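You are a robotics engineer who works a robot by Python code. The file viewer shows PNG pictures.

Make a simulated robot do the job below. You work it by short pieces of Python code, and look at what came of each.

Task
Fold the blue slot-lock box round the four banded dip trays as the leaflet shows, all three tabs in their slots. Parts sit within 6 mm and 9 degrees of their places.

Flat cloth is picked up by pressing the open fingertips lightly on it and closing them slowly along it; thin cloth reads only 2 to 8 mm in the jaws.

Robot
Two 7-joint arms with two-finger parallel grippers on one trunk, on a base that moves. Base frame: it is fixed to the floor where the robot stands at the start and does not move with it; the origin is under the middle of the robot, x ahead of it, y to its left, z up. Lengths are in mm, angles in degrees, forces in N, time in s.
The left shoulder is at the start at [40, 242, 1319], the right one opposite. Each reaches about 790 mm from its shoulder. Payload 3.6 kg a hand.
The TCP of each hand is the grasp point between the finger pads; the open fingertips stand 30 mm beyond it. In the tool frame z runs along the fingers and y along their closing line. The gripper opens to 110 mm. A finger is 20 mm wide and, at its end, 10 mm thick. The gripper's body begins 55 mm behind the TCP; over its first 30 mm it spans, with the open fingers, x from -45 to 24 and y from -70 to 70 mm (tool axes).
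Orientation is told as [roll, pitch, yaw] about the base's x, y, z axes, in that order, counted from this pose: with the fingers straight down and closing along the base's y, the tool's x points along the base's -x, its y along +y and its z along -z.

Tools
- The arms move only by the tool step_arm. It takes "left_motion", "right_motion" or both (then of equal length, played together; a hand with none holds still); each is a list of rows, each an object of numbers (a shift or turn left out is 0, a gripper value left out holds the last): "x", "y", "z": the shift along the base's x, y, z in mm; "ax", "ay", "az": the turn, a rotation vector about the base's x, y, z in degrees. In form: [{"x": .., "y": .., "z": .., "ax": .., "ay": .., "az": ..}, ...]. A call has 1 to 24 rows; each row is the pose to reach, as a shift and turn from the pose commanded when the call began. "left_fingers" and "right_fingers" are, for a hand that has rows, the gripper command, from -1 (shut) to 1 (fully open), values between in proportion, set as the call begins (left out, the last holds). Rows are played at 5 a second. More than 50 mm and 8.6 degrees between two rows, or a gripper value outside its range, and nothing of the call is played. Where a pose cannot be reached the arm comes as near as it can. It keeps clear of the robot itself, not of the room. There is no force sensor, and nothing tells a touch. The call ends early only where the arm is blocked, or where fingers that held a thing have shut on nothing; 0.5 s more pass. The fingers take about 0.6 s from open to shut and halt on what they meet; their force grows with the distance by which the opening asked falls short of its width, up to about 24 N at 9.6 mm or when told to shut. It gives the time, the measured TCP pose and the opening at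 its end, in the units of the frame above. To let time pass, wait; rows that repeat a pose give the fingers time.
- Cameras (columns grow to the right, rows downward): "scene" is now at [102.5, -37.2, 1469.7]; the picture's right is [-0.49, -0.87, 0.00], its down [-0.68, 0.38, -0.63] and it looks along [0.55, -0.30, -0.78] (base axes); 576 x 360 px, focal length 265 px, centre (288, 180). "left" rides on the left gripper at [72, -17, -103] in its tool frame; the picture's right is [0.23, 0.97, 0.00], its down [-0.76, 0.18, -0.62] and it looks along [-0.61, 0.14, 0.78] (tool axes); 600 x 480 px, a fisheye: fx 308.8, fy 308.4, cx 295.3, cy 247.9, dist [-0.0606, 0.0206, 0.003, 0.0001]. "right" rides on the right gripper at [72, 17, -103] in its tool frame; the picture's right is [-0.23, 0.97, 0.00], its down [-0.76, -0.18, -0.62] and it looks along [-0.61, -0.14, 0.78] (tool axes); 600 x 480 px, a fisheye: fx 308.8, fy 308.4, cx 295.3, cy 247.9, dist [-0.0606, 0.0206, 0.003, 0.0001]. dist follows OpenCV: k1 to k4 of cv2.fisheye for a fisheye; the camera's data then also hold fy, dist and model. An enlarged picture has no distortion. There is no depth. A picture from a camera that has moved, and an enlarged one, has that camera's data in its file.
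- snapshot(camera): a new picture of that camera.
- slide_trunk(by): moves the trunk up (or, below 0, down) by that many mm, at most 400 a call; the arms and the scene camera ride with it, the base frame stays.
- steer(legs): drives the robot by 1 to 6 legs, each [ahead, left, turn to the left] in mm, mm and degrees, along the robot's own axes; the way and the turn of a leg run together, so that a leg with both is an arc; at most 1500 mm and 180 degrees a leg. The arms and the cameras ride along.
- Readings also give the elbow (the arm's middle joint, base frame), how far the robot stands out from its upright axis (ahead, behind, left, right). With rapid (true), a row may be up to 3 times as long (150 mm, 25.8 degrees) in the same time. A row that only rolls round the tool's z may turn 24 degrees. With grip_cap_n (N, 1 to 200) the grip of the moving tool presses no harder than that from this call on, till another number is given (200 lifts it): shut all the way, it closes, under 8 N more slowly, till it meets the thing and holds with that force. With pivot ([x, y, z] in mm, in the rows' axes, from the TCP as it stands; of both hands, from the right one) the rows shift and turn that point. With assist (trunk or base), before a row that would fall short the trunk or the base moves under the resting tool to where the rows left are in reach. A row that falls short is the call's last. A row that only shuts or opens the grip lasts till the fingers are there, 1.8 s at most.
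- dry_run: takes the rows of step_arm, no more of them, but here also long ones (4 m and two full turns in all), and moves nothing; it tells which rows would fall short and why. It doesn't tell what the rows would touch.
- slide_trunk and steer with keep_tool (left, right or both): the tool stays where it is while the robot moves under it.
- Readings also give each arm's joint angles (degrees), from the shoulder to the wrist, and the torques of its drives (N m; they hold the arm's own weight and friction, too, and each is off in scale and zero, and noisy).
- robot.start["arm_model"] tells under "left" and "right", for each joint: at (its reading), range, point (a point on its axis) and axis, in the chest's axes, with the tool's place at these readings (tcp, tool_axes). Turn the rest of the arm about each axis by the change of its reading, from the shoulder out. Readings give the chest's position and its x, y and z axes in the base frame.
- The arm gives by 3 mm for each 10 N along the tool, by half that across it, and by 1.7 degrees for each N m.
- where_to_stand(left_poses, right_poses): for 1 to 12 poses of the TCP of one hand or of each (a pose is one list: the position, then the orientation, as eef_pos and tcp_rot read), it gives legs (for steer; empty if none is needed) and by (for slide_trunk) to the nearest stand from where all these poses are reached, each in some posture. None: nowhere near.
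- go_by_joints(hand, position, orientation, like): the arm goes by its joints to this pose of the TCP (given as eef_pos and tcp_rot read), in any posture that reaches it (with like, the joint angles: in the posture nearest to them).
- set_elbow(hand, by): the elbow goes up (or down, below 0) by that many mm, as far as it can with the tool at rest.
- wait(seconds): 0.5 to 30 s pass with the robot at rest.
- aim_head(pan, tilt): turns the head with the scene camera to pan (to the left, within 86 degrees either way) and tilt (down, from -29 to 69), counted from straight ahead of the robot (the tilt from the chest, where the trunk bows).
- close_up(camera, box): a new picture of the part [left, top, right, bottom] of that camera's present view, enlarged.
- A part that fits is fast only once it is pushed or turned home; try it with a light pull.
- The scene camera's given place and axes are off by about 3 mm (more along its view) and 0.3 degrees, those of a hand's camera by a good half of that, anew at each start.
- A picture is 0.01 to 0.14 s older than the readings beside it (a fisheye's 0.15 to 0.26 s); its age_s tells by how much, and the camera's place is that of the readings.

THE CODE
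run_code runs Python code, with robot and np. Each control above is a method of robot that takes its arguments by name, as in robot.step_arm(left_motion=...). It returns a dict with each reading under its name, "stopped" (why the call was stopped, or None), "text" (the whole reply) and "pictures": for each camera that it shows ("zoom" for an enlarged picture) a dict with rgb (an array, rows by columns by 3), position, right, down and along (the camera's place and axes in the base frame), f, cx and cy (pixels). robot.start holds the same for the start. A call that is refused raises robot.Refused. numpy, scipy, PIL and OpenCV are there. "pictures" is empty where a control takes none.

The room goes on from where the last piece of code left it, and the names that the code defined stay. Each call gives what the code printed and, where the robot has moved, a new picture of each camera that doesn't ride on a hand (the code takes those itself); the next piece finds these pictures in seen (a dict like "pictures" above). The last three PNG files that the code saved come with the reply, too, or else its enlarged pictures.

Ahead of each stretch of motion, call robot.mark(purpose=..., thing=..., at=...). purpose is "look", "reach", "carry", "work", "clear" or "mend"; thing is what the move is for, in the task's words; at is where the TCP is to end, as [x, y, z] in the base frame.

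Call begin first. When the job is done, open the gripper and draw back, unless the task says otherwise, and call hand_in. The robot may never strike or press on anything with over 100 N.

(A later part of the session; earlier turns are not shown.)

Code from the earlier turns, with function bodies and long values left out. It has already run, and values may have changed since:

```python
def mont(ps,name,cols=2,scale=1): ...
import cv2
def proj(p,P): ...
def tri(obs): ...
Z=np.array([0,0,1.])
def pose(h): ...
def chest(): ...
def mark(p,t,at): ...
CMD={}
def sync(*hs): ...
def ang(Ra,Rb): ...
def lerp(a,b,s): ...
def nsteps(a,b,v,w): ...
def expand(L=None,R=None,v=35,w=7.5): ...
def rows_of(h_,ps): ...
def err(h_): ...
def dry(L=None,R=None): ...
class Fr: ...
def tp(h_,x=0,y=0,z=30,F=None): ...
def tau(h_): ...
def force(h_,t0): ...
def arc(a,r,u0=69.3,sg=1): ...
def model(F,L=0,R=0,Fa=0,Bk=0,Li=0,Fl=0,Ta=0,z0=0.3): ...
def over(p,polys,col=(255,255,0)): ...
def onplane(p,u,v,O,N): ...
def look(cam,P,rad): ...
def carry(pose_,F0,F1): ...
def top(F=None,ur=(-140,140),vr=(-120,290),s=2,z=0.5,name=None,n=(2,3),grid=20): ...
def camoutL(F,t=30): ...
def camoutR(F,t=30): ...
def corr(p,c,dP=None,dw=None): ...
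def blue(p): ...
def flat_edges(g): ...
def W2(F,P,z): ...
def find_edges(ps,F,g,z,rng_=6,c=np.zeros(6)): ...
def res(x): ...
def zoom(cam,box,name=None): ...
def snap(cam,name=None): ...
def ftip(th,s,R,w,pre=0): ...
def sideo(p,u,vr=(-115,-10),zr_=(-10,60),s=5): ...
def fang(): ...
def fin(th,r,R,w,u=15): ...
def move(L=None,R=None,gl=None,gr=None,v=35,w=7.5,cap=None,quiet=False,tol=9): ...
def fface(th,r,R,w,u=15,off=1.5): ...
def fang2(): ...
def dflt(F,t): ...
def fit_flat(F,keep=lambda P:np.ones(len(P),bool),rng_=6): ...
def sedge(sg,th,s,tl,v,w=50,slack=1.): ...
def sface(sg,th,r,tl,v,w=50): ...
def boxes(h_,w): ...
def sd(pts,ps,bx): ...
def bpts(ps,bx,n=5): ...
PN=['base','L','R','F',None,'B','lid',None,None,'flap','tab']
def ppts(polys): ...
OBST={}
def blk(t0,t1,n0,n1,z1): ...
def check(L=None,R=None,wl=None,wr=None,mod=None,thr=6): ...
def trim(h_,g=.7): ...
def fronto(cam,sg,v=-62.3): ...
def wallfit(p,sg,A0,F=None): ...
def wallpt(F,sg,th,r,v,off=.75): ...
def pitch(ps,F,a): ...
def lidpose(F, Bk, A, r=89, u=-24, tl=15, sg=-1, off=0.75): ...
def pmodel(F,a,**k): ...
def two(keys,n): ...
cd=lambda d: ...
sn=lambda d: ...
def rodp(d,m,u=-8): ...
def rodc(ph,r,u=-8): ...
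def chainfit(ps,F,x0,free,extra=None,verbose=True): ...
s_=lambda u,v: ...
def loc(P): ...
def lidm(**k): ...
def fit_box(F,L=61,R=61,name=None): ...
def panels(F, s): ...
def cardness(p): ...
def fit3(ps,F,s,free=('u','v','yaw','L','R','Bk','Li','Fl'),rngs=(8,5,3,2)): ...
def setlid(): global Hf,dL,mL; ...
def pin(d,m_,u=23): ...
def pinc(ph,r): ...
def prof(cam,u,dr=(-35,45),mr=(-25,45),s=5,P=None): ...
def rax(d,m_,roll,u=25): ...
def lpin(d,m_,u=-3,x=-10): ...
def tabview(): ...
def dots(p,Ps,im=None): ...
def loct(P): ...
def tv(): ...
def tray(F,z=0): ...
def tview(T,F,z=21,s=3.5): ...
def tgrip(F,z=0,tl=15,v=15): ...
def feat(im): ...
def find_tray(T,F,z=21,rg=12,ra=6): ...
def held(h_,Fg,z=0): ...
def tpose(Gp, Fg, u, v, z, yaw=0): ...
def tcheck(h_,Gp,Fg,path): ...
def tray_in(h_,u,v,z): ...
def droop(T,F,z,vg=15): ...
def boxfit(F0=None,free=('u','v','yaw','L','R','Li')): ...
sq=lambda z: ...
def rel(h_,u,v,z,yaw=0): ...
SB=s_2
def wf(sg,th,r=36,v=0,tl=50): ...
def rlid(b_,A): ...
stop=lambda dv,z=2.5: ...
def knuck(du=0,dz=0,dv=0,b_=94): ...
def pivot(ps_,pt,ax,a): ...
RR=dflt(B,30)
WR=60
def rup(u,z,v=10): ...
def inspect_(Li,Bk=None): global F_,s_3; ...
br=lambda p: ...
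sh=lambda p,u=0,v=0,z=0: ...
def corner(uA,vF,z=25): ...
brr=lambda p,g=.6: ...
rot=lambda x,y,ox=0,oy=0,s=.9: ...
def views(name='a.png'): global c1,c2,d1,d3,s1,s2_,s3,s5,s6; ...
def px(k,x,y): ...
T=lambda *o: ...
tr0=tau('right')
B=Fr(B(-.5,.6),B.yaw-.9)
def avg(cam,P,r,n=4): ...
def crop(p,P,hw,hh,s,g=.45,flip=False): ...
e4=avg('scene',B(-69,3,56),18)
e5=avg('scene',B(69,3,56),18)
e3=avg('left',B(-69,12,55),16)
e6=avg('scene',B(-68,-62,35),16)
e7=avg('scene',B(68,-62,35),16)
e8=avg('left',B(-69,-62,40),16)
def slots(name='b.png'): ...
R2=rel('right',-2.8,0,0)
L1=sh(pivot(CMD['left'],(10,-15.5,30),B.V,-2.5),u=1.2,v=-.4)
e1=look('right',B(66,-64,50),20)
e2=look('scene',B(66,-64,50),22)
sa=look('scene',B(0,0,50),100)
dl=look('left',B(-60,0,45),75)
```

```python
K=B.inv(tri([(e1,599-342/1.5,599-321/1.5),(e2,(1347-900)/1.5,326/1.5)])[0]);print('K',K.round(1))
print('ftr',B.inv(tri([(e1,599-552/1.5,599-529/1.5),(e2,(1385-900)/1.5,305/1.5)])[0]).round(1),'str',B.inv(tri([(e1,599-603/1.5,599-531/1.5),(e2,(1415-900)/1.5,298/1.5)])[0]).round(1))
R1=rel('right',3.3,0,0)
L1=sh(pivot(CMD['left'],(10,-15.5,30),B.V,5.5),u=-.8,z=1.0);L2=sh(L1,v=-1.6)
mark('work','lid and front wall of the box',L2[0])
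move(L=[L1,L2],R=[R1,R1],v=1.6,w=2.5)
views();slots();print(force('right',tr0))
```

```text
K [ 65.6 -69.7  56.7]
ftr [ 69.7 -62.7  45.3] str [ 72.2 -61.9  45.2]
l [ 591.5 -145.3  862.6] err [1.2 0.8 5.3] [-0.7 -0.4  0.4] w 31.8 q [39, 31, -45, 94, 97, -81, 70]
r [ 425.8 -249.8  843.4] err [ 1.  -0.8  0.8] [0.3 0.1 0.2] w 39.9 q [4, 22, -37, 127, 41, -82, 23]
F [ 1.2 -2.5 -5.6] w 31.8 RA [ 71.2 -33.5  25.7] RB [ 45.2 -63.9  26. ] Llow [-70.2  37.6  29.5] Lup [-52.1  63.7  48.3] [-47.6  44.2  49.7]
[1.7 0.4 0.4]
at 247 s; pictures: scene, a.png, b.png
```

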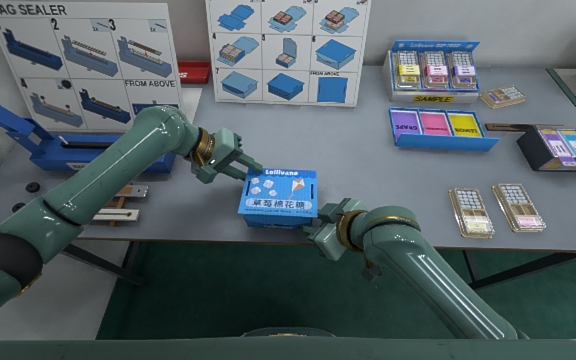

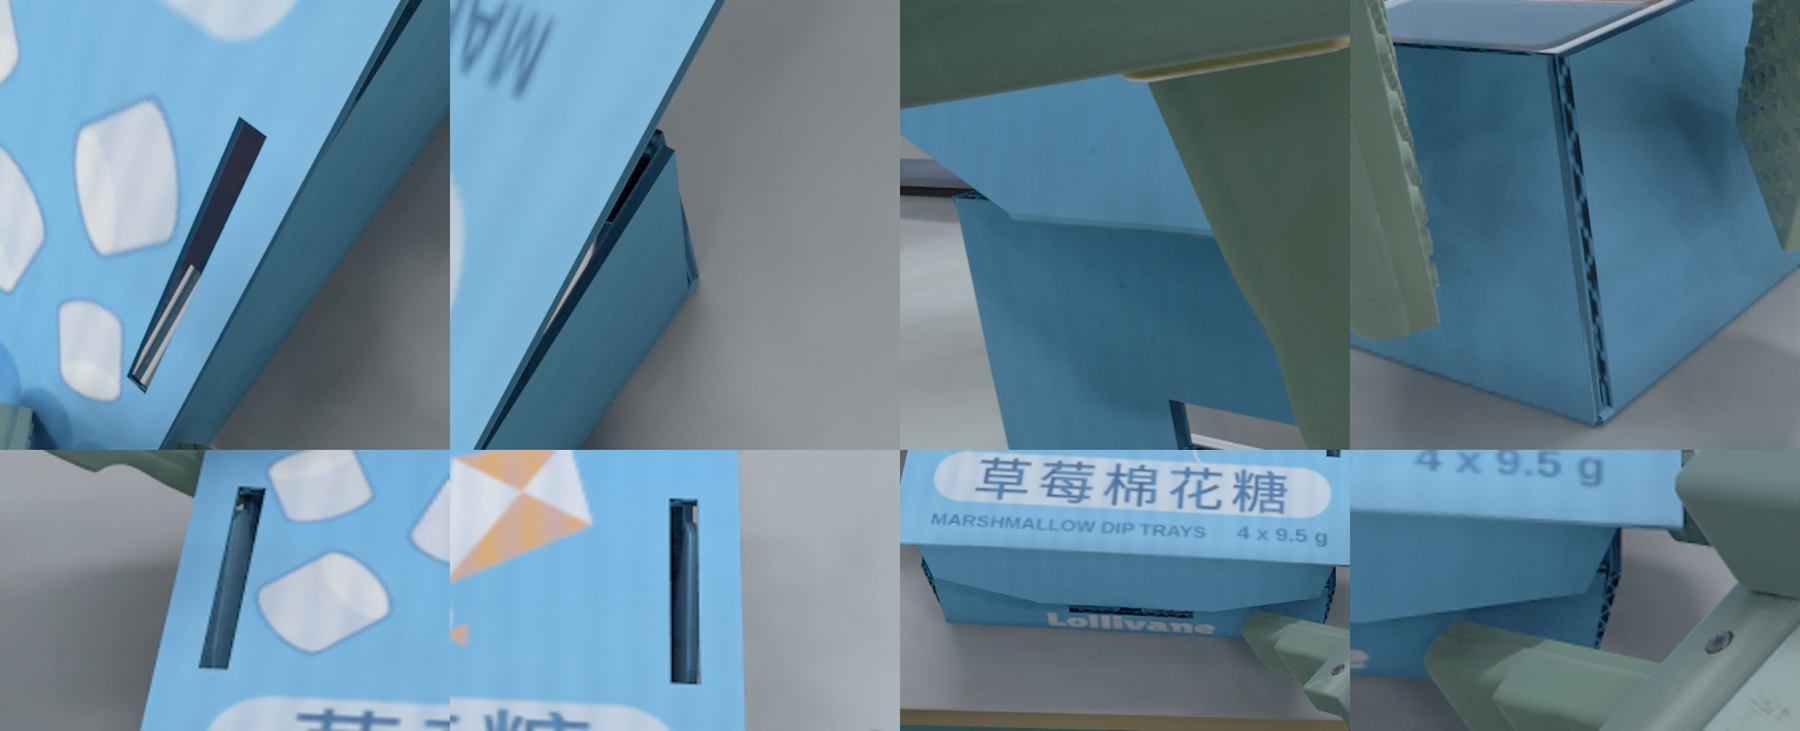

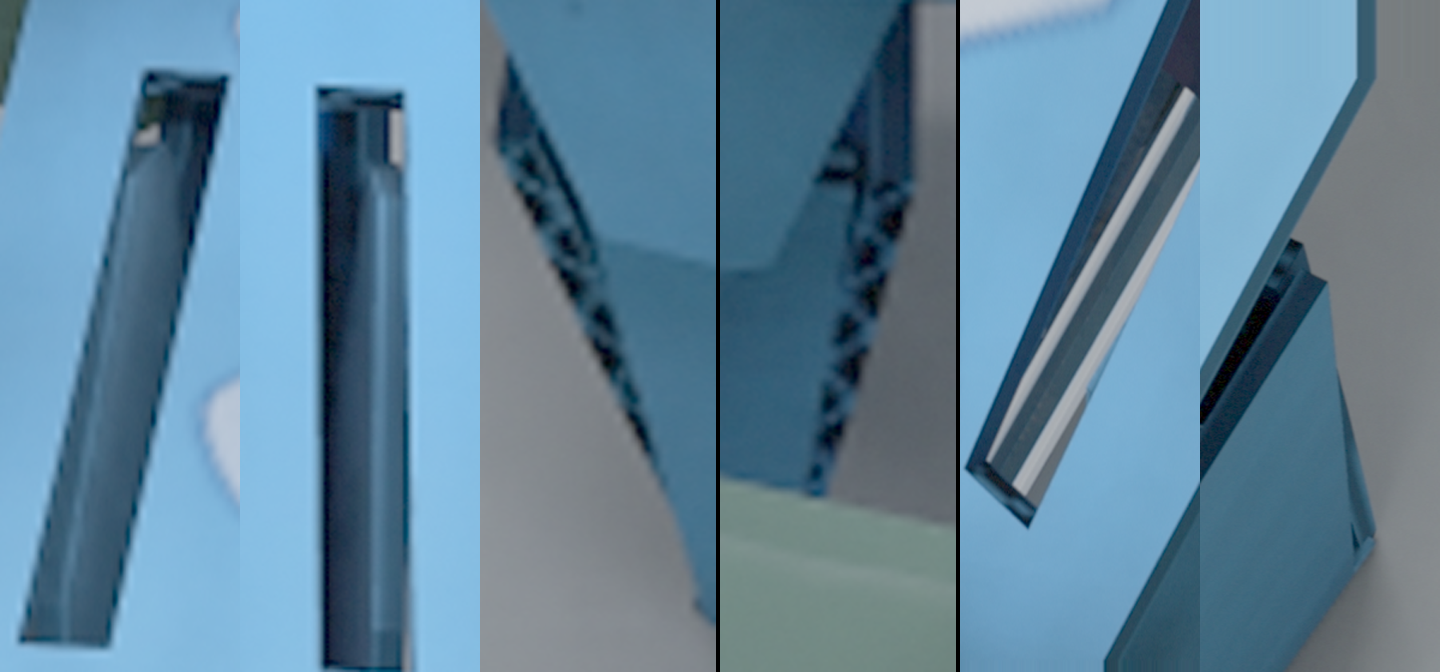

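```python
L1=rel('left',0,-.8,0);L2=sh(pivot(L1,(10,-15.5,30),B.V,-4.5),z=-.6)
mark('work','side tabs into the lid slots',L2[0])
move(L=[L1,L2],R=[None,rel('right',-1,0,0)],v=1.,w=1.6)
views();slots();print(force('right',tr0))
```

```text
l [ 591.9 -144.5  859.2] err [2.  0.5 5.1] [-0.6 -0.3 -0.2] w 32.8 q [37, 31, -43, 91, 101, -79, 64]
r [ 425.1 -249.9  845.3] err [-0.1 -1.8  2.7] [0.2 0.1 0.2] w 39.8 q [4, 22, -37, 127, 41, -82, 23]
F [ 1.4 -1.2 -6.4] w 32.8 RA [ 71.5 -34.1  27.7] RB [ 45.5 -64.5  27.8] Llow [-68.8  37.5  27. ] Lup [-51.9  63.5  47.1] [-47.7  44.   48.9]
[1.1 0.4 0.4]
at 248 s; pictures: scene, a.png, b.png
```

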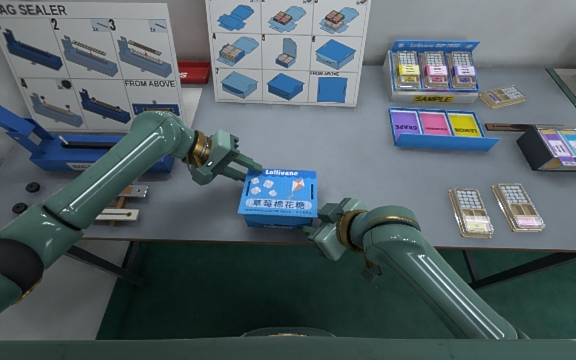

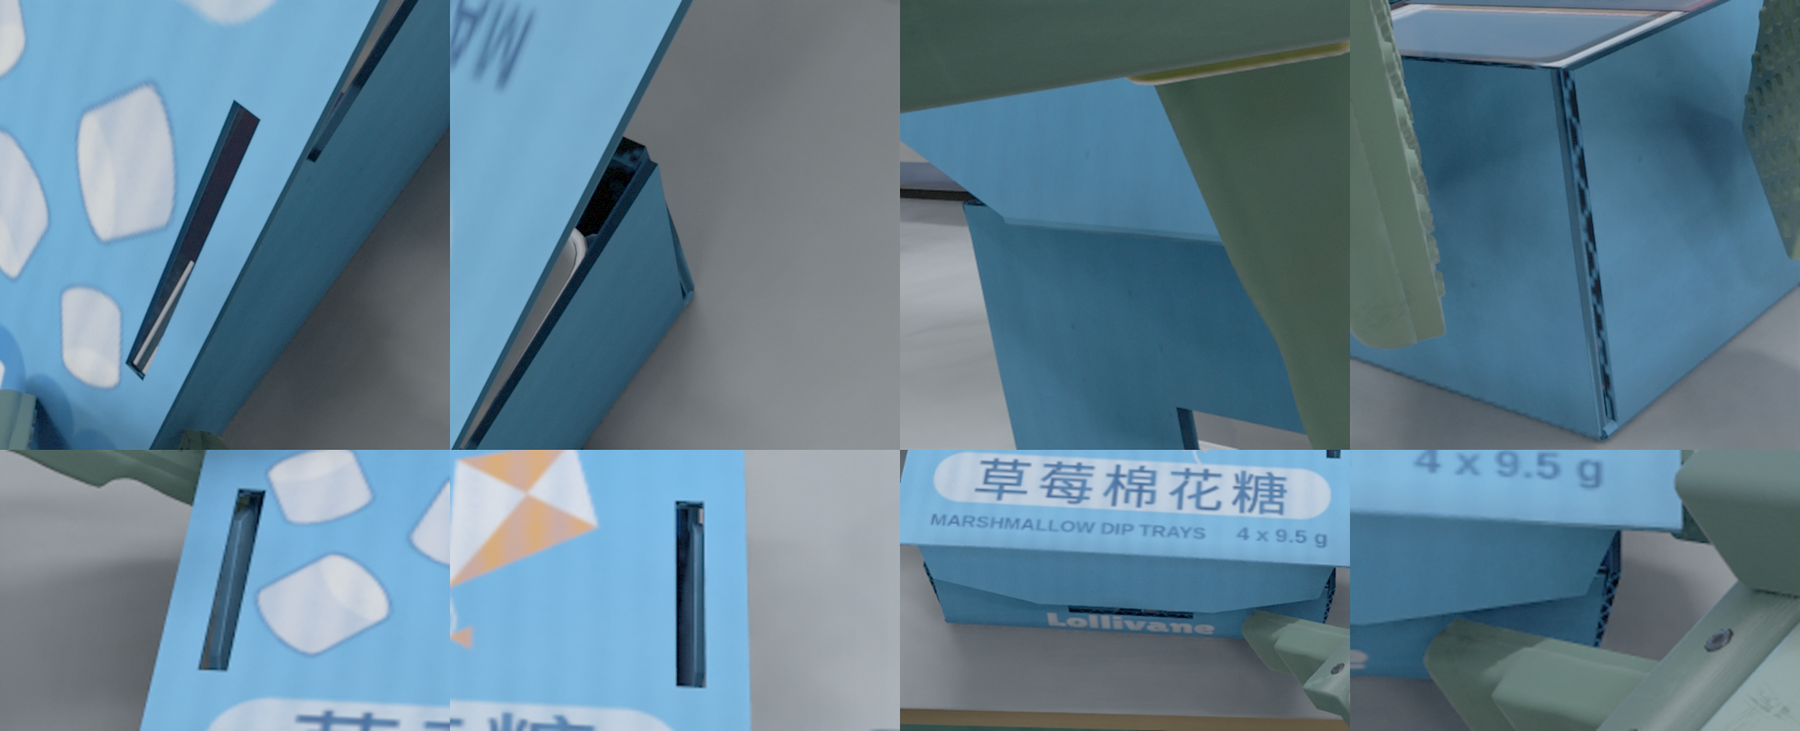

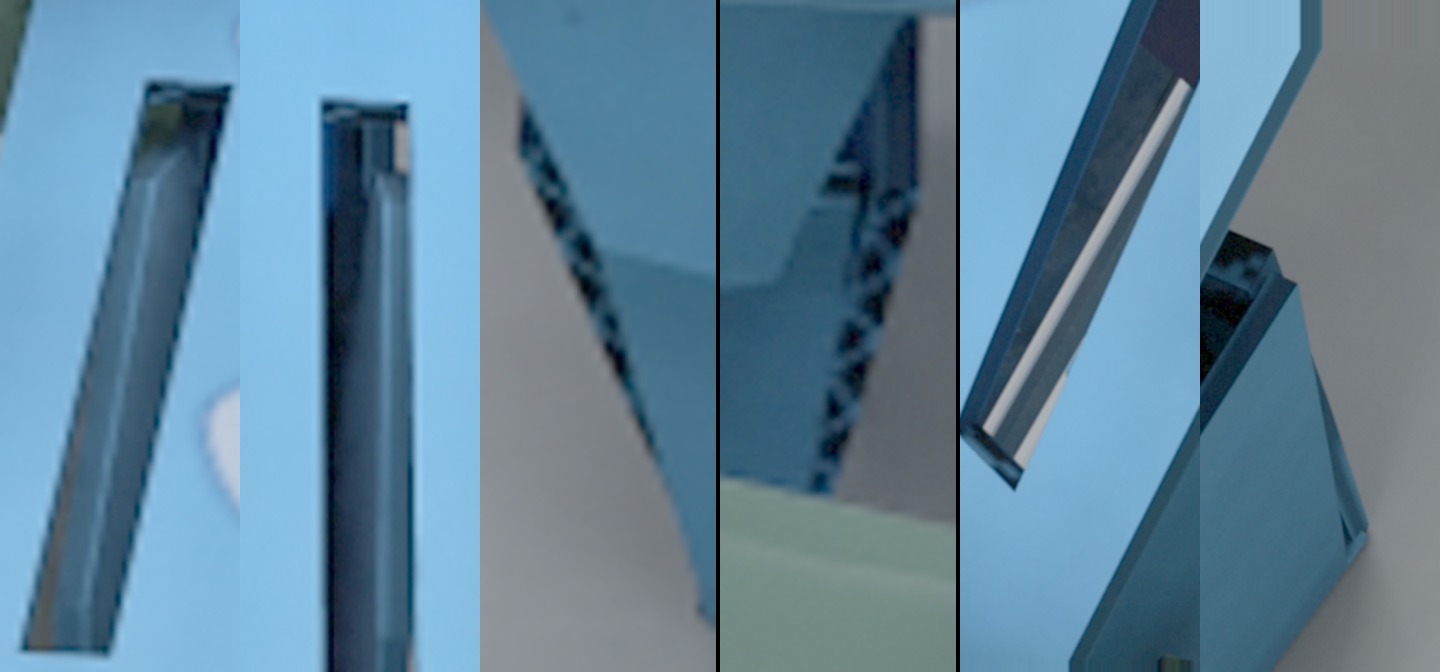

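```python
L1=sh(pivot(CMD['left'],(10,-15.5,30),B.V,5.5),z=1.0)
R1=rel('right',5,-1,0)
mark('work','front wall of the box',R1[0])
move(L=L1,R=R1,v=2.5,w=2.8)
views();slots();print(force('right',tr0))
```

```text
l [ 591.5 -145.3  862.5] err [2.  0.7 4.2] [-0.4 -0.2  0.3] w 32.1 q [40, 32, -46, 94, 96, -81, 71]
r [ 422.2 -254.1  844.3] err [-0.2 -1.7  1.7] [0.3 0.1 0.3] w 40.0 q [3, 23, -37, 127, 42, -82, 23]
F [-0.1 -0.9 -5.4] w 32.1 RA [ 76.5 -35.3  26.6] RB [ 50.5 -65.7  26.9] Llow [-70.9  37.4  29.3] Lup [-52.3  63.6  47.5] [-47.9  44.1  49. ]
[ 4.2 -0.9  0.8]
at 249 s; pictures: scene, a.png, b.png
```

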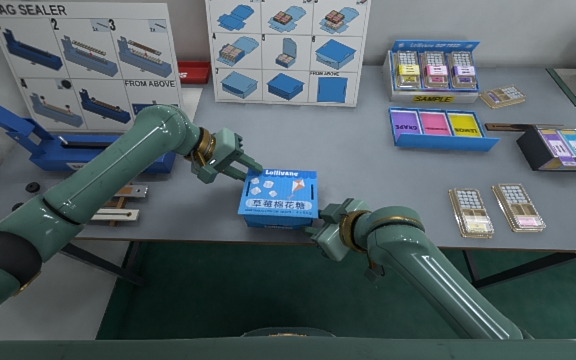

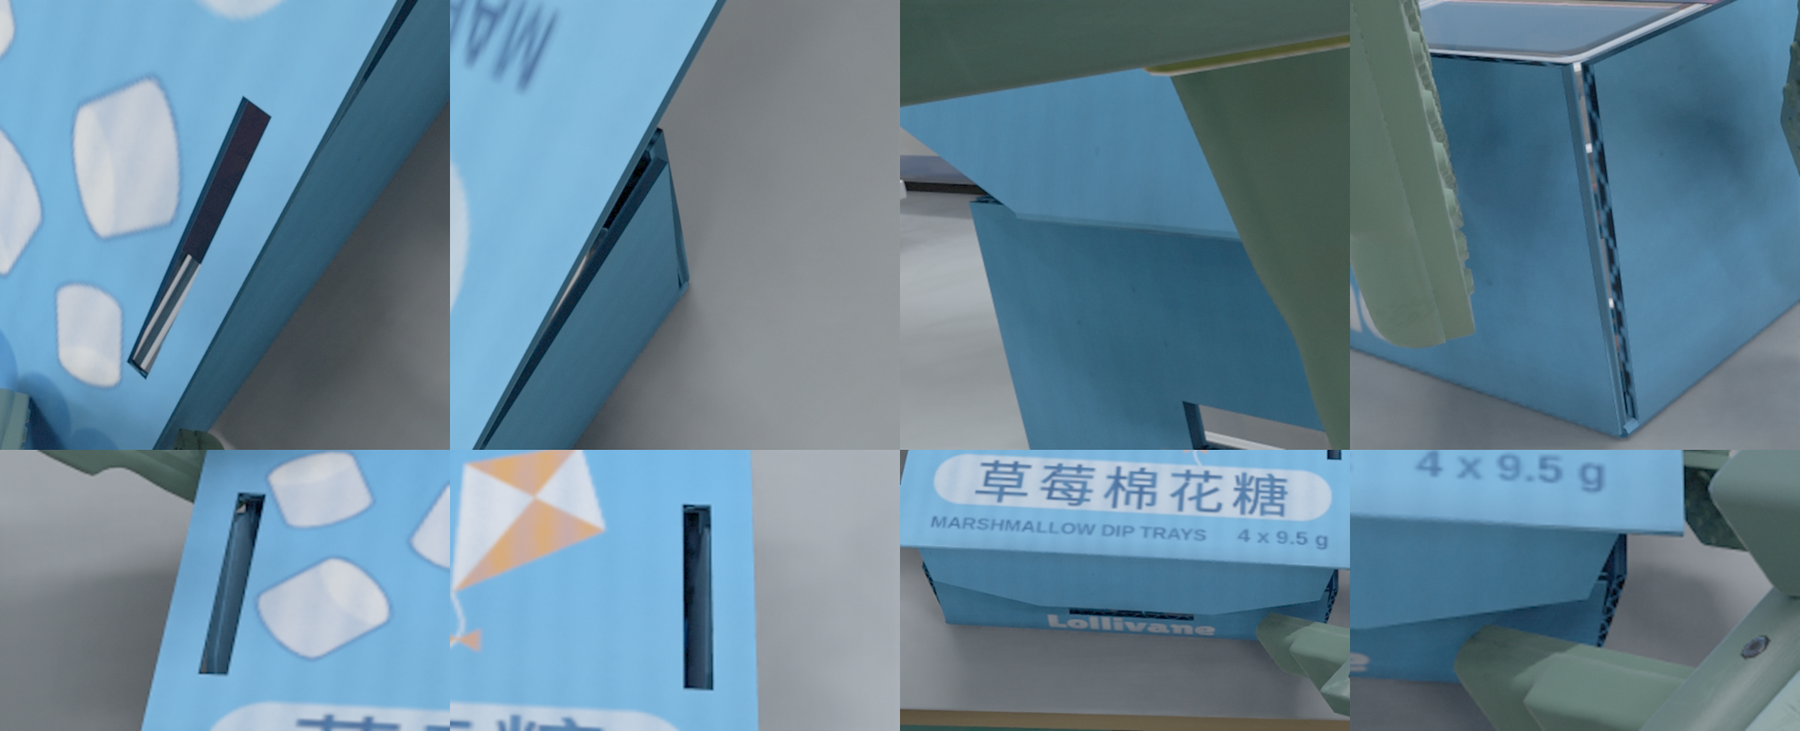

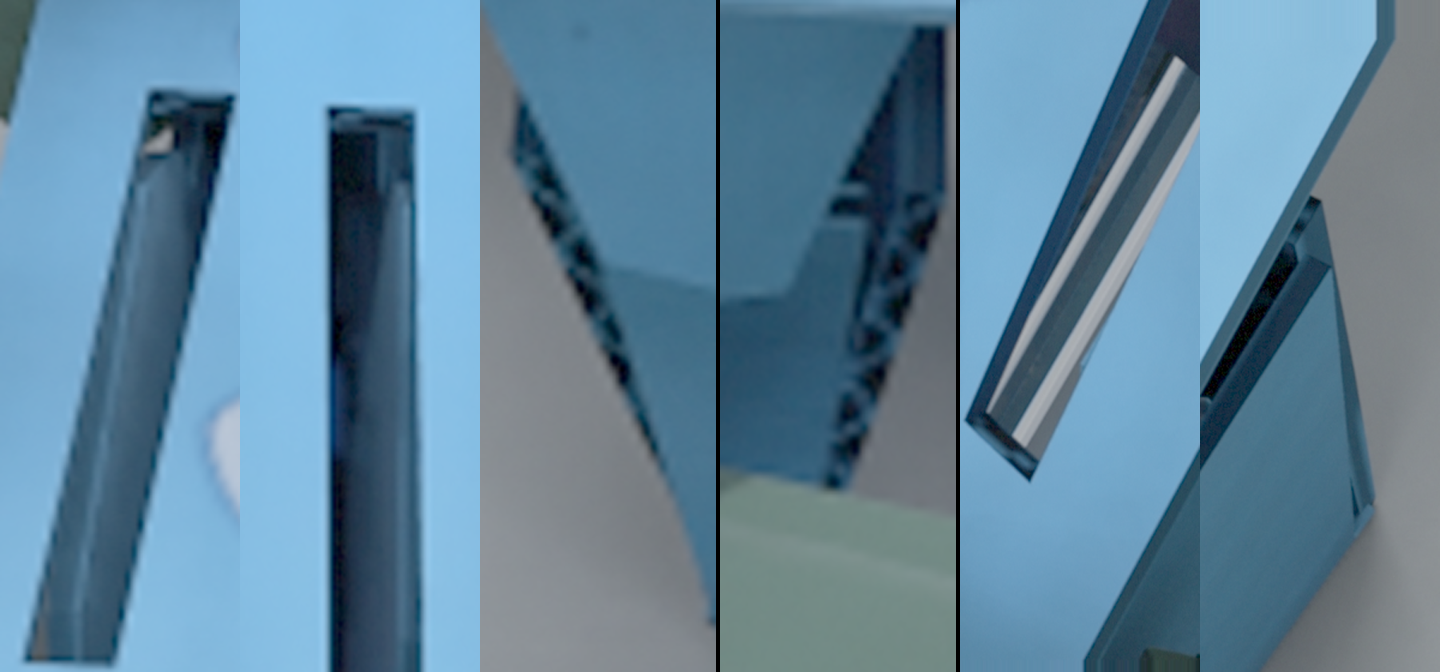

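```python
e8=avg('left',B(-69,-61,42),9,3);e9=avg('right',B(69,-64,40),9,3)
print('ft',B.inv(onplane(*px('c2',1563,67),B(69.3,0,0),B.U)).round(1),'fb',B.inv(onplane(*px('c2',1621,436),B(69.3,0,0),B.U)).round(1))
sa=look('scene',B(0,0,50),100);dl=look('left',B(-60,0,45),75);F_,s_3=fit3([sa,dl],B,dict(SB,R=86.5,L=87,Fa=91,Li=79,Bk=90,Fl=86),('u','v','yaw','Bk','Li'),(4,3,2))
mont([brr(e8,.4),brr(e9,.45)[::-1,::-1],brr(look('left',B(-72,60,38),16),.45)],'a.png',3,1)
```

```text
ft [ 69.3 -61.7  44.5] fb [ 69.3 -62.2  -0.7]
fit {'u': 1.1, 'v': -1.3, 'yaw': -1.0, 'Bk': 2.7, 'Li': -2.0} [91, 73] 0.4 -> [ 3.6 93.5] -23.2 {'L': 87.0, 'R': 86.5, 'Fa': 91.0, 'Bk': 92.7, 'Li': 77.0, 'Fl': 86.0, 'Ta': 90.0}
at 249 s; pictures: a.png
```

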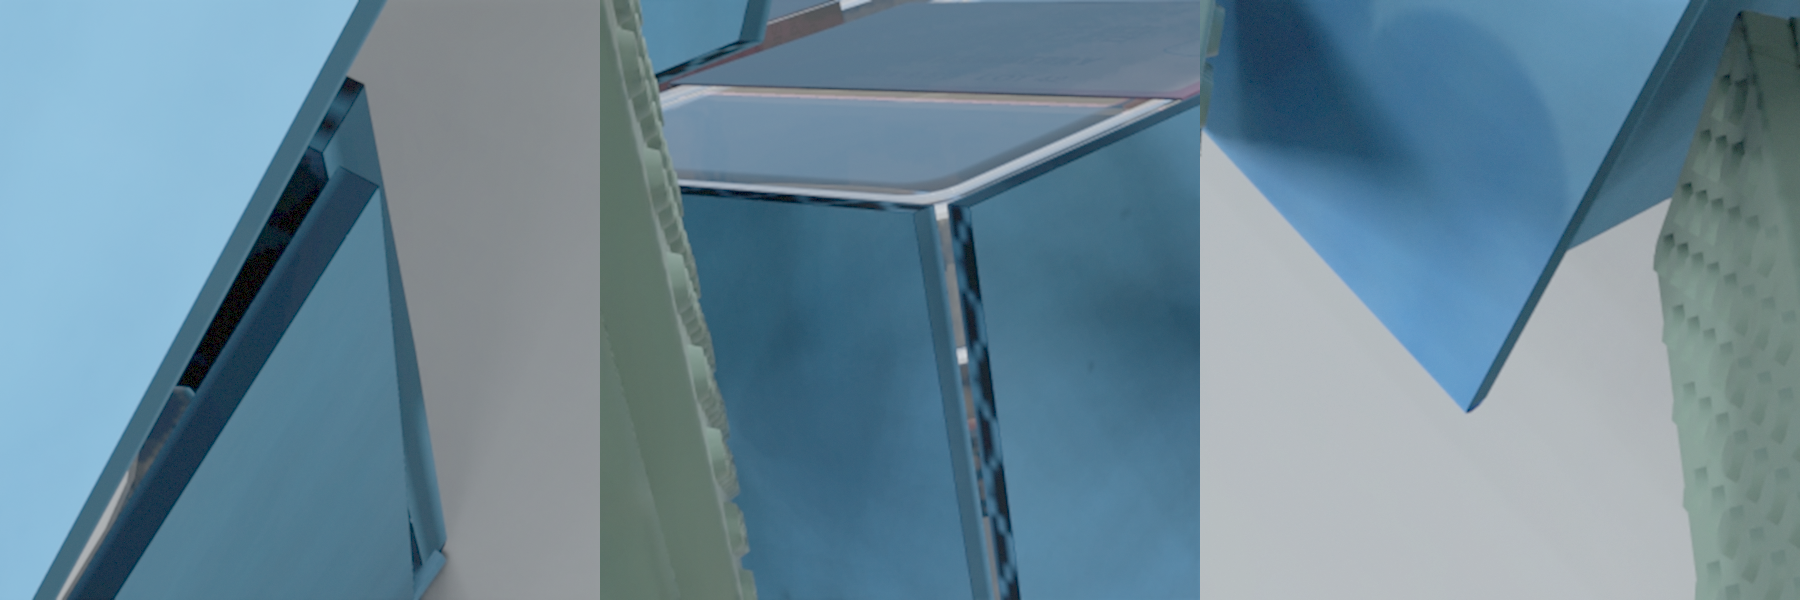

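```python
B=Fr(B(.8,-.9),B.yaw-.8)
L1=sh(pivot(CMD['left'],(10,-15.5,30),B.V,-5.5),z=-1.0,v=.3)
R1=rel('right',-6.3,0,0)
mark('work','side tabs into the lid slots',R1[0])
move(L=L1,R=R1,v=1.6,w=1.4)
views();slots();print(force('right',tr0))
```

```text
l [ 590.6 -143.8  859.8] err [0.4 1.4 5.7] [-0.6 -0.4  0.3] w 32.7 q [37, 31, -43, 92, 100, -78, 64]
r [ 424.5 -248.9  845.4] err [-0.3 -2.3  2.8] [0.  0.2 0. ] w 40.4 q [4, 22, -38, 127, 41, -83, 23]
F [ 2.5 -0.8 -8.1] w 32.7 RA [ 70.7 -33.2  27.7] RB [ 45.  -63.9  27.8] Llow [-70.2  36.1  27.6] Lup [-53.8  62.4  47.7] [-49.3  43.   49.5]
[-1.2  0.2 -0. ]
at 250 s; pictures: scene, a.png, b.png
```

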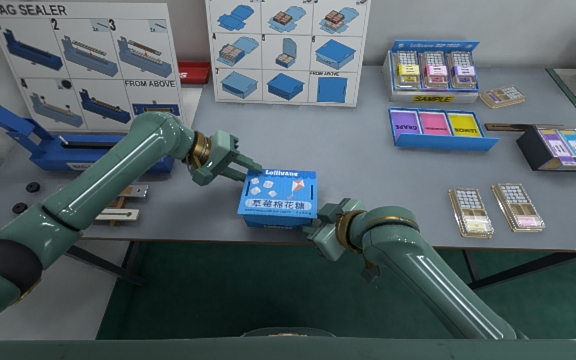

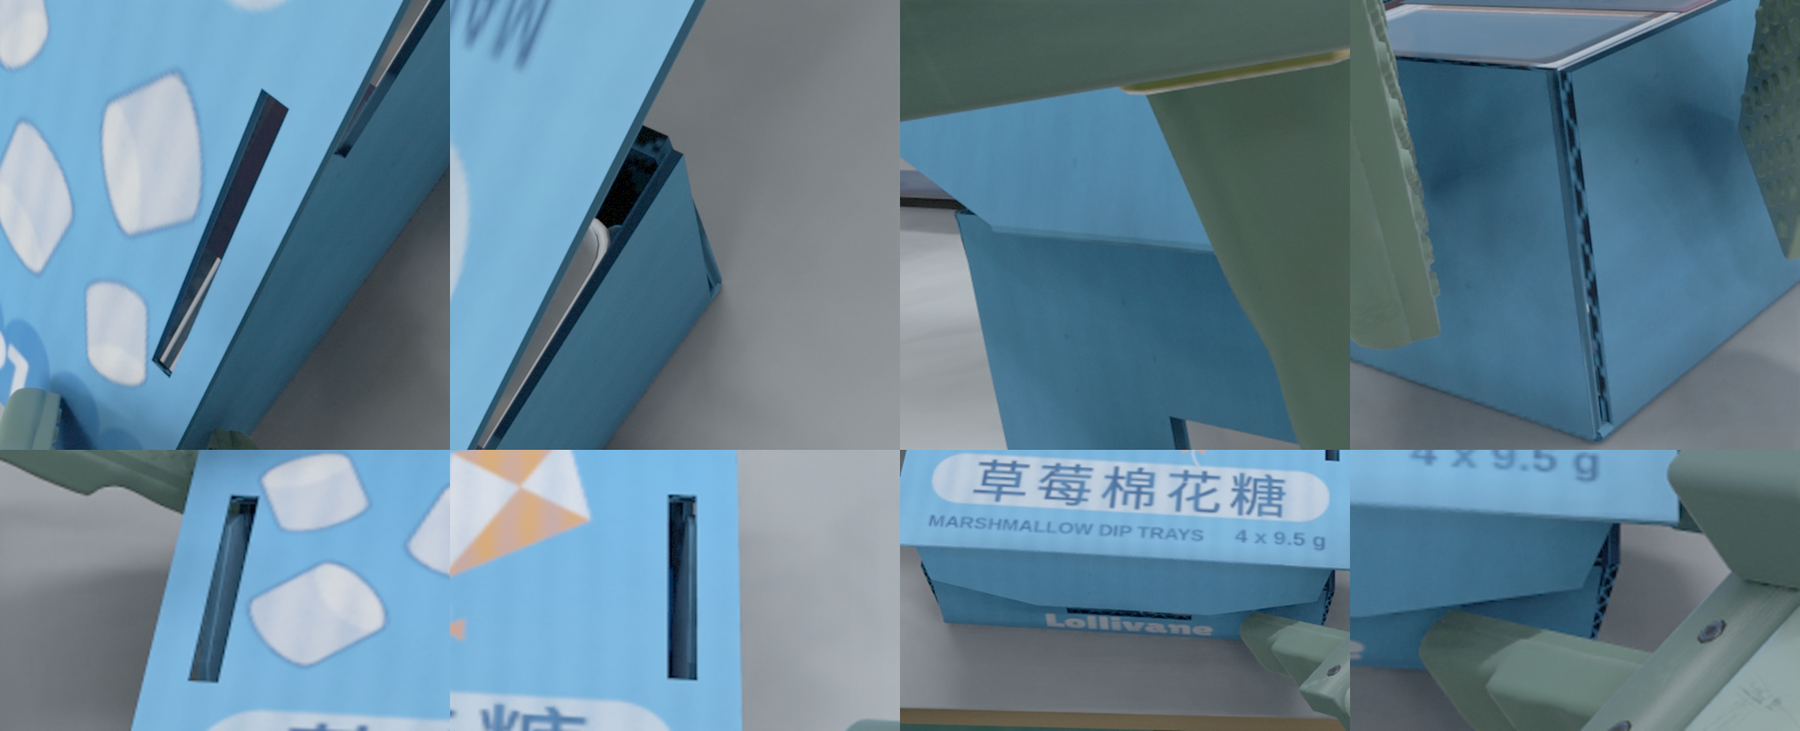

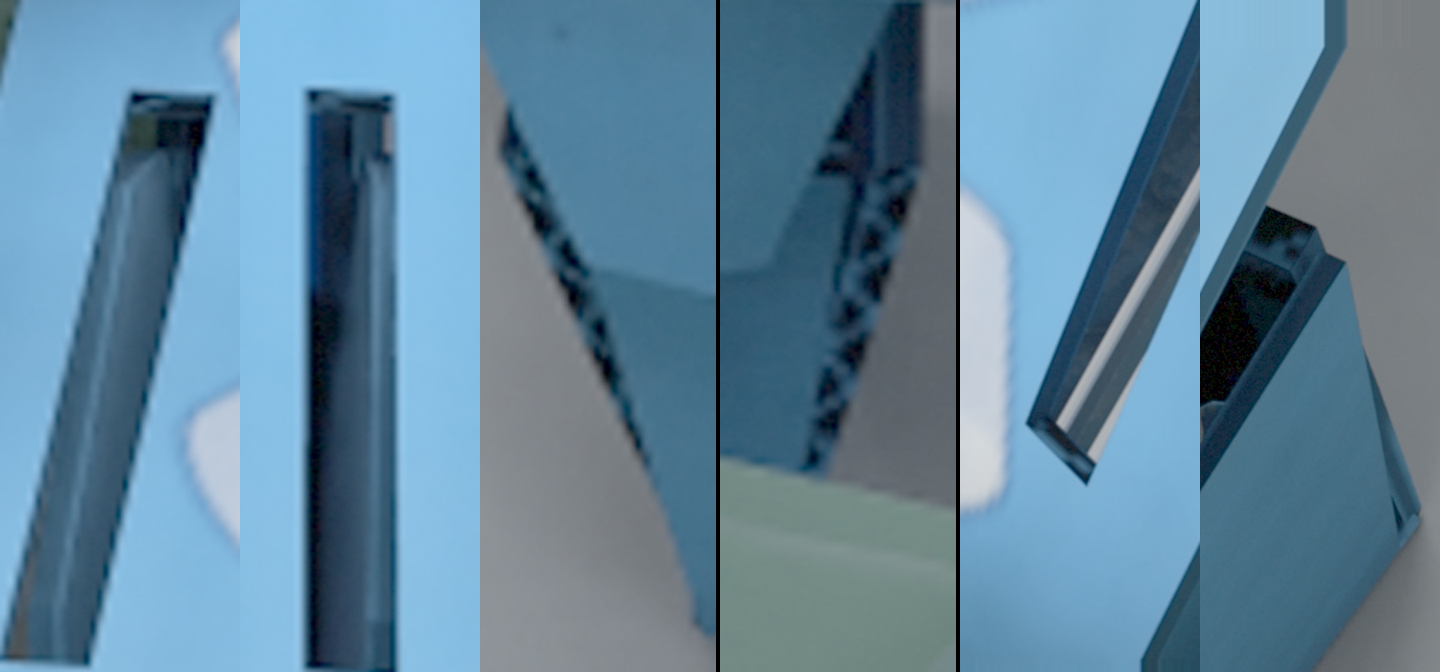

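```python
L1=sh(pivot(CMD['left'],(10,-15.5,30),B.V,5.5),z=1.0);L2=sh(L1,v=2.4)
R1=sh(pivot(CMD['right'],(-10,-20,30),Z,7),u=3);R2=pivot(R1,(-10,-20,30),Z,7)
mark('work','back wall and front wall of the box',R2[0])
move(L=[L1,L2],R=[R1,R2],v=4,w=3.6)
views();slots();print(force('right',tr0))
```

```text
l [ 592.4 -146.5  863.5] err [0.4 0.6 5.2] [-0.5  0.   0.3] w 32.1 q [40, 31, -46, 93, 97, -81, 71]
r [ 423.7 -259.   845.8] err [ 0.4 -1.5  3.2] [ 0.2  0.  -0.1] w 39.6 q [10, 30, -39, 124, 56, -79, 10]
F [ 0.8  1.1 -6. ] w 32.1 RA [ 72.6 -32.8  28.2] RB [ 55.1 -68.7  28.3] Llow [-71.4  38.5  30.3] Lup [-53.2  65.   48.6] [-48.5  45.6  50.1]
[ 6.3 -0.5  3.6]
at 251 s; pictures: scene, a.png, b.png
```

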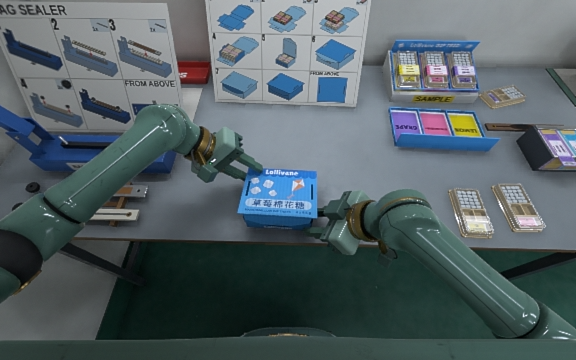

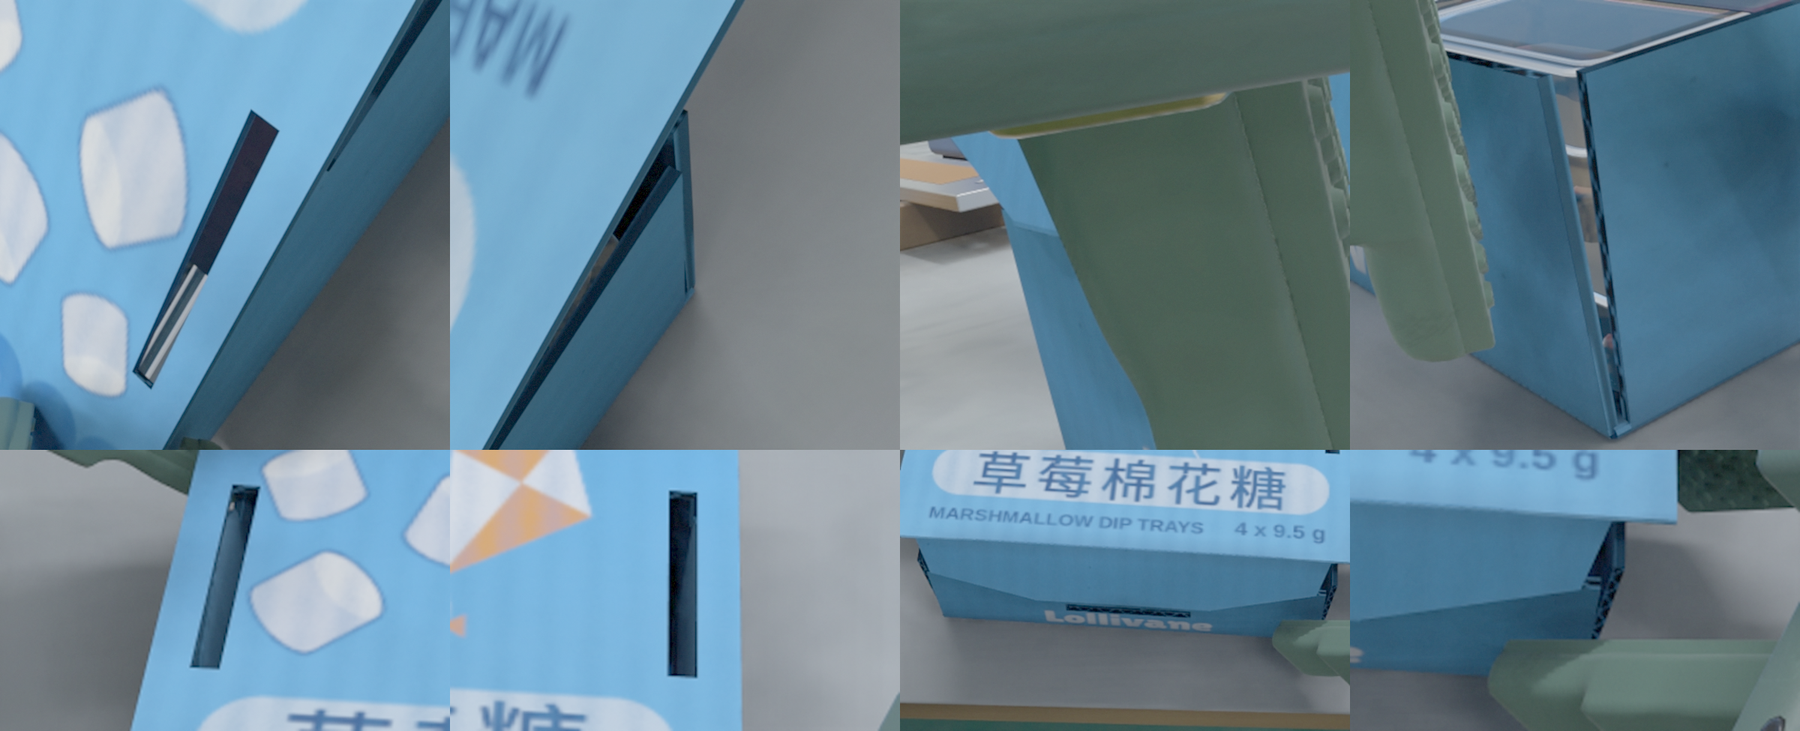

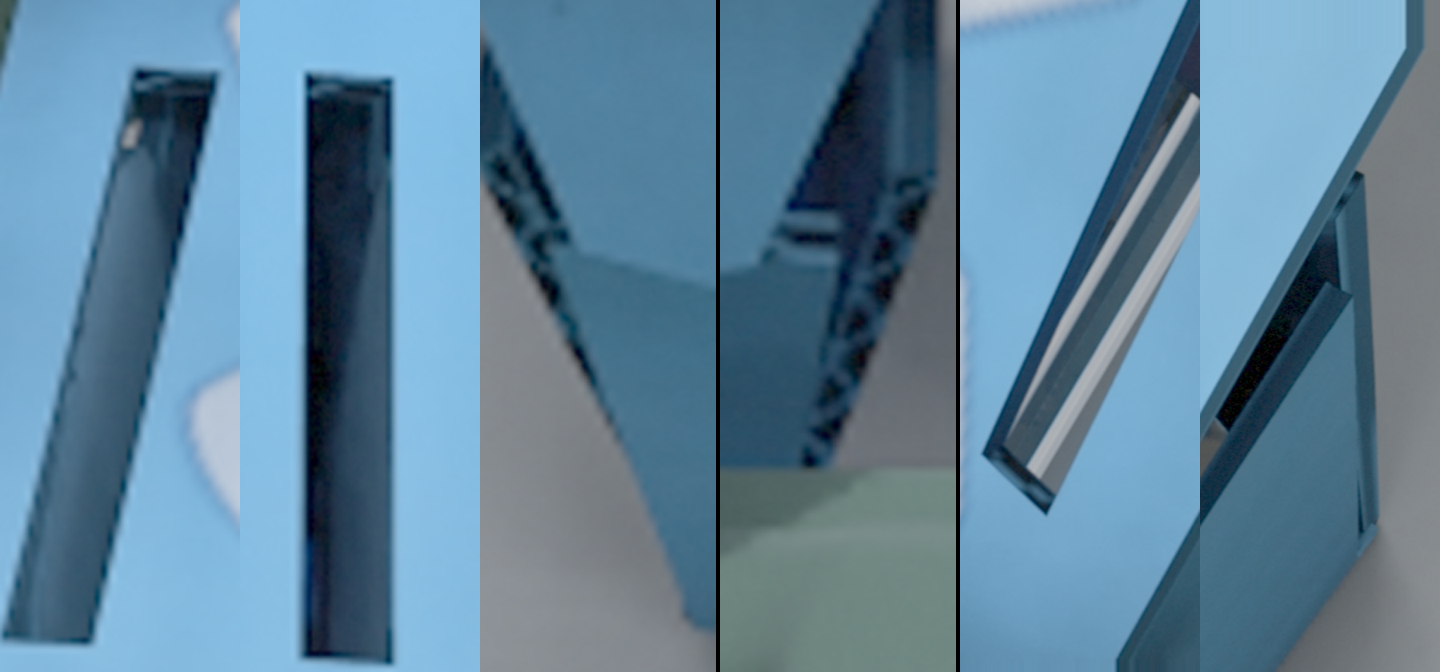

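```python
e1=avg('right',B(60,-66,50),18,2);e2=avg('scene',B(60,-64,50),22,2);e3=avg('right',B(-35,-72,47),10,2);e4=avg('scene',B(0,-66,50),45,2)
mont([brr(e1,.5)[::-1,::-1][100:500],brr(e2,.5),brr(e3,.6)[::-1,::-1][100:500],brr(e4,.5)],'a.png',2,1.5)
sa=look('scene',B(0,0,50),100);dl=look('left',B(-60,0,45),75);F_,s_3=fit3([sa,dl],B,dict(SB,R=86,L=86,Fa=88,Li=79,Bk=90,Fl=86),('u','v','yaw','Bk','Li'),(4,3,2))
```

```text
fit {'u': -0.1, 'v': -0.6, 'yaw': -0.4, 'Bk': 2.4, 'Li': -1.8} [67, 74] 0.27 -> [ 3.3 93.3] -23.4 {'L': 86.0, 'R': 86.0, 'Fa': 88.0, 'Bk': 92.4, 'Li': 77.2, 'Fl': 86.0, 'Ta': 90.0}
at 251 s; pictures: a.png
```

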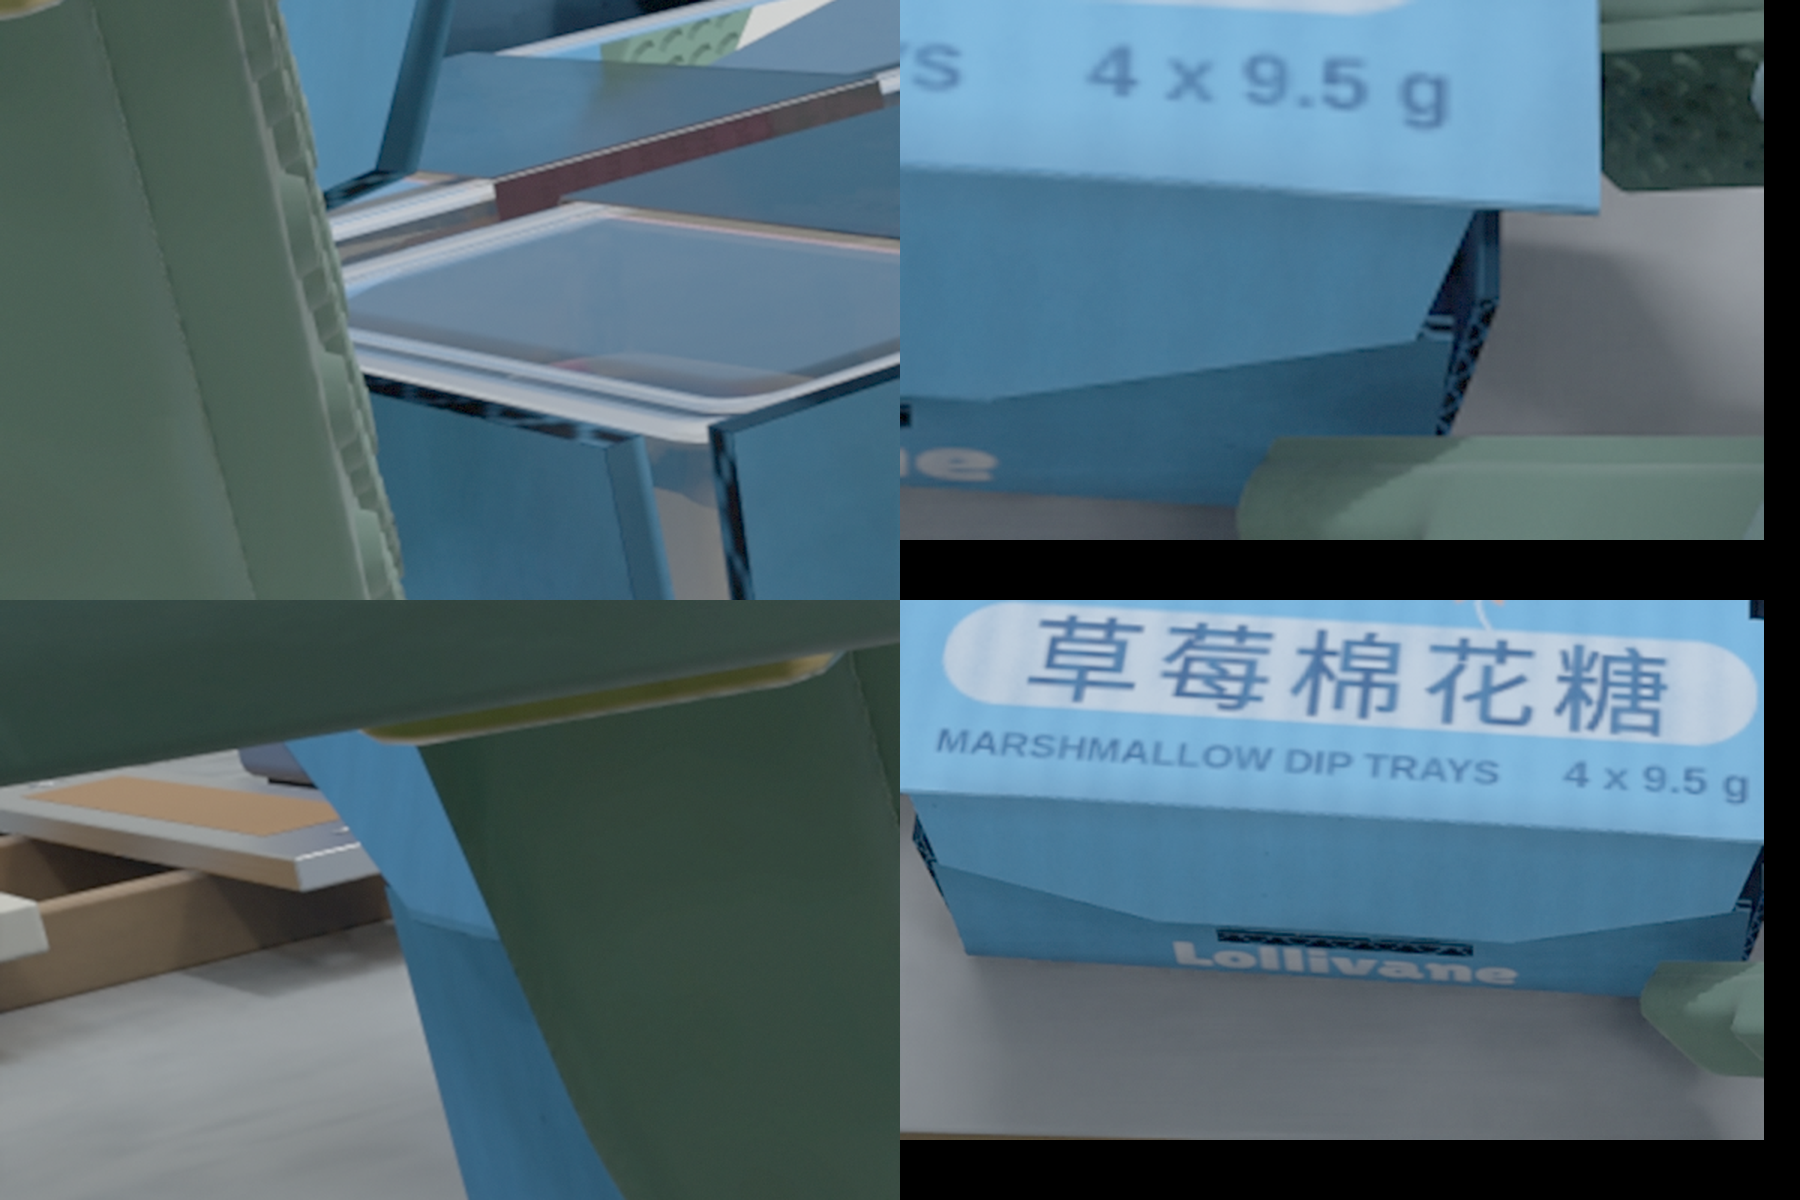

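```python
q1=lambda x,y:(e1,599-x/1.5,599-(y/1.5+100));q2=lambda x,y:(e2,(x-900)/1.5,y/1.5);q3=lambda x,y:(e3,599-x/1.5,599-((y-600)/1.5+100));q4=lambda x,y:(e4,(x-900)/1.5,(y-600)/1.5)
print([p['rgb'].shape for p in (e1,e3)])
for nm,o in (('K',[q1(376,171),q2(1417,339)]),('ftr',[q1(606,449),q2(1450,340)]),('str',[q1(733,432),q2(1498,301)]),('flap',[q3(398,908),q4(1150,920)])):
    X,r=tri(o);print(nm,F_.inv(X).round(1),r)
print('foot',F_.inv(onplane(*q4(967,954),B(0,0,-.5),Z)).round(1),F_.inv(onplane(*q4(1640,996),B(0,0,-.5),Z)).round(1))
print('lid',F_.inv(onplane(*q2(1600,214),B(0,0,72),Z)).round(1))
```

```text
[(600, 600, 3), (600, 600, 3)]
K [ 65.7 -70.1  56.9] [0.1, 0.1]
ftr [ 69.4 -64.3  43.9] [0.4, 0.4]
str [ 73.4 -60.5  44.1] [0.3, 0.3]
flap [-30.3 -75.1  47.7] [0.8, 0.8]
foot [-68.9 -63.2  -0.5] [ 53.  -63.1  -0.5]
lid [ 79.5 -64.7  72. ]
at 251 s; pictures: none, as the robot has not moved
```

```python
B=F_
L1=rel('left',0,1.0,0);L2=sh(pivot(L1,(10,-15.5,30),B.V,-5.5),z=-1.0)
R1=rel('right',-3.3,0,0)
mark('work','side tabs into the lid slots',R1[0])
move(L=[L1,L2],R=[None,R1],v=1.6,w=1.4)
views();slots();print(force('right',tr0))
```

```text
l [ 593.9 -146.1  859. ] err [0.5 0.4 4.9] [-0.8 -0.1  0.4] w 32.3 q [38, 31, -43, 91, 101, -78, 64]
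r [ 424.5 -258.2  844.5] err [-0.1 -3.7  1.9] [0.  0.2 0.2] w 39.8 q [10, 29, -39, 124, 56, -79, 10]
F [ 0.4 -1.1 -6.4] w 32.3 RA [ 71.7 -31.3  26.8] RB [ 54.6 -67.5  27. ] Llow [-69.4  40.   26.9] Lup [-53.4  66.5  47. ] [-48.7  47.2  48.8]
[3.7 0.  3.3]
at 253 s; pictures: scene, a.png, b.png
```

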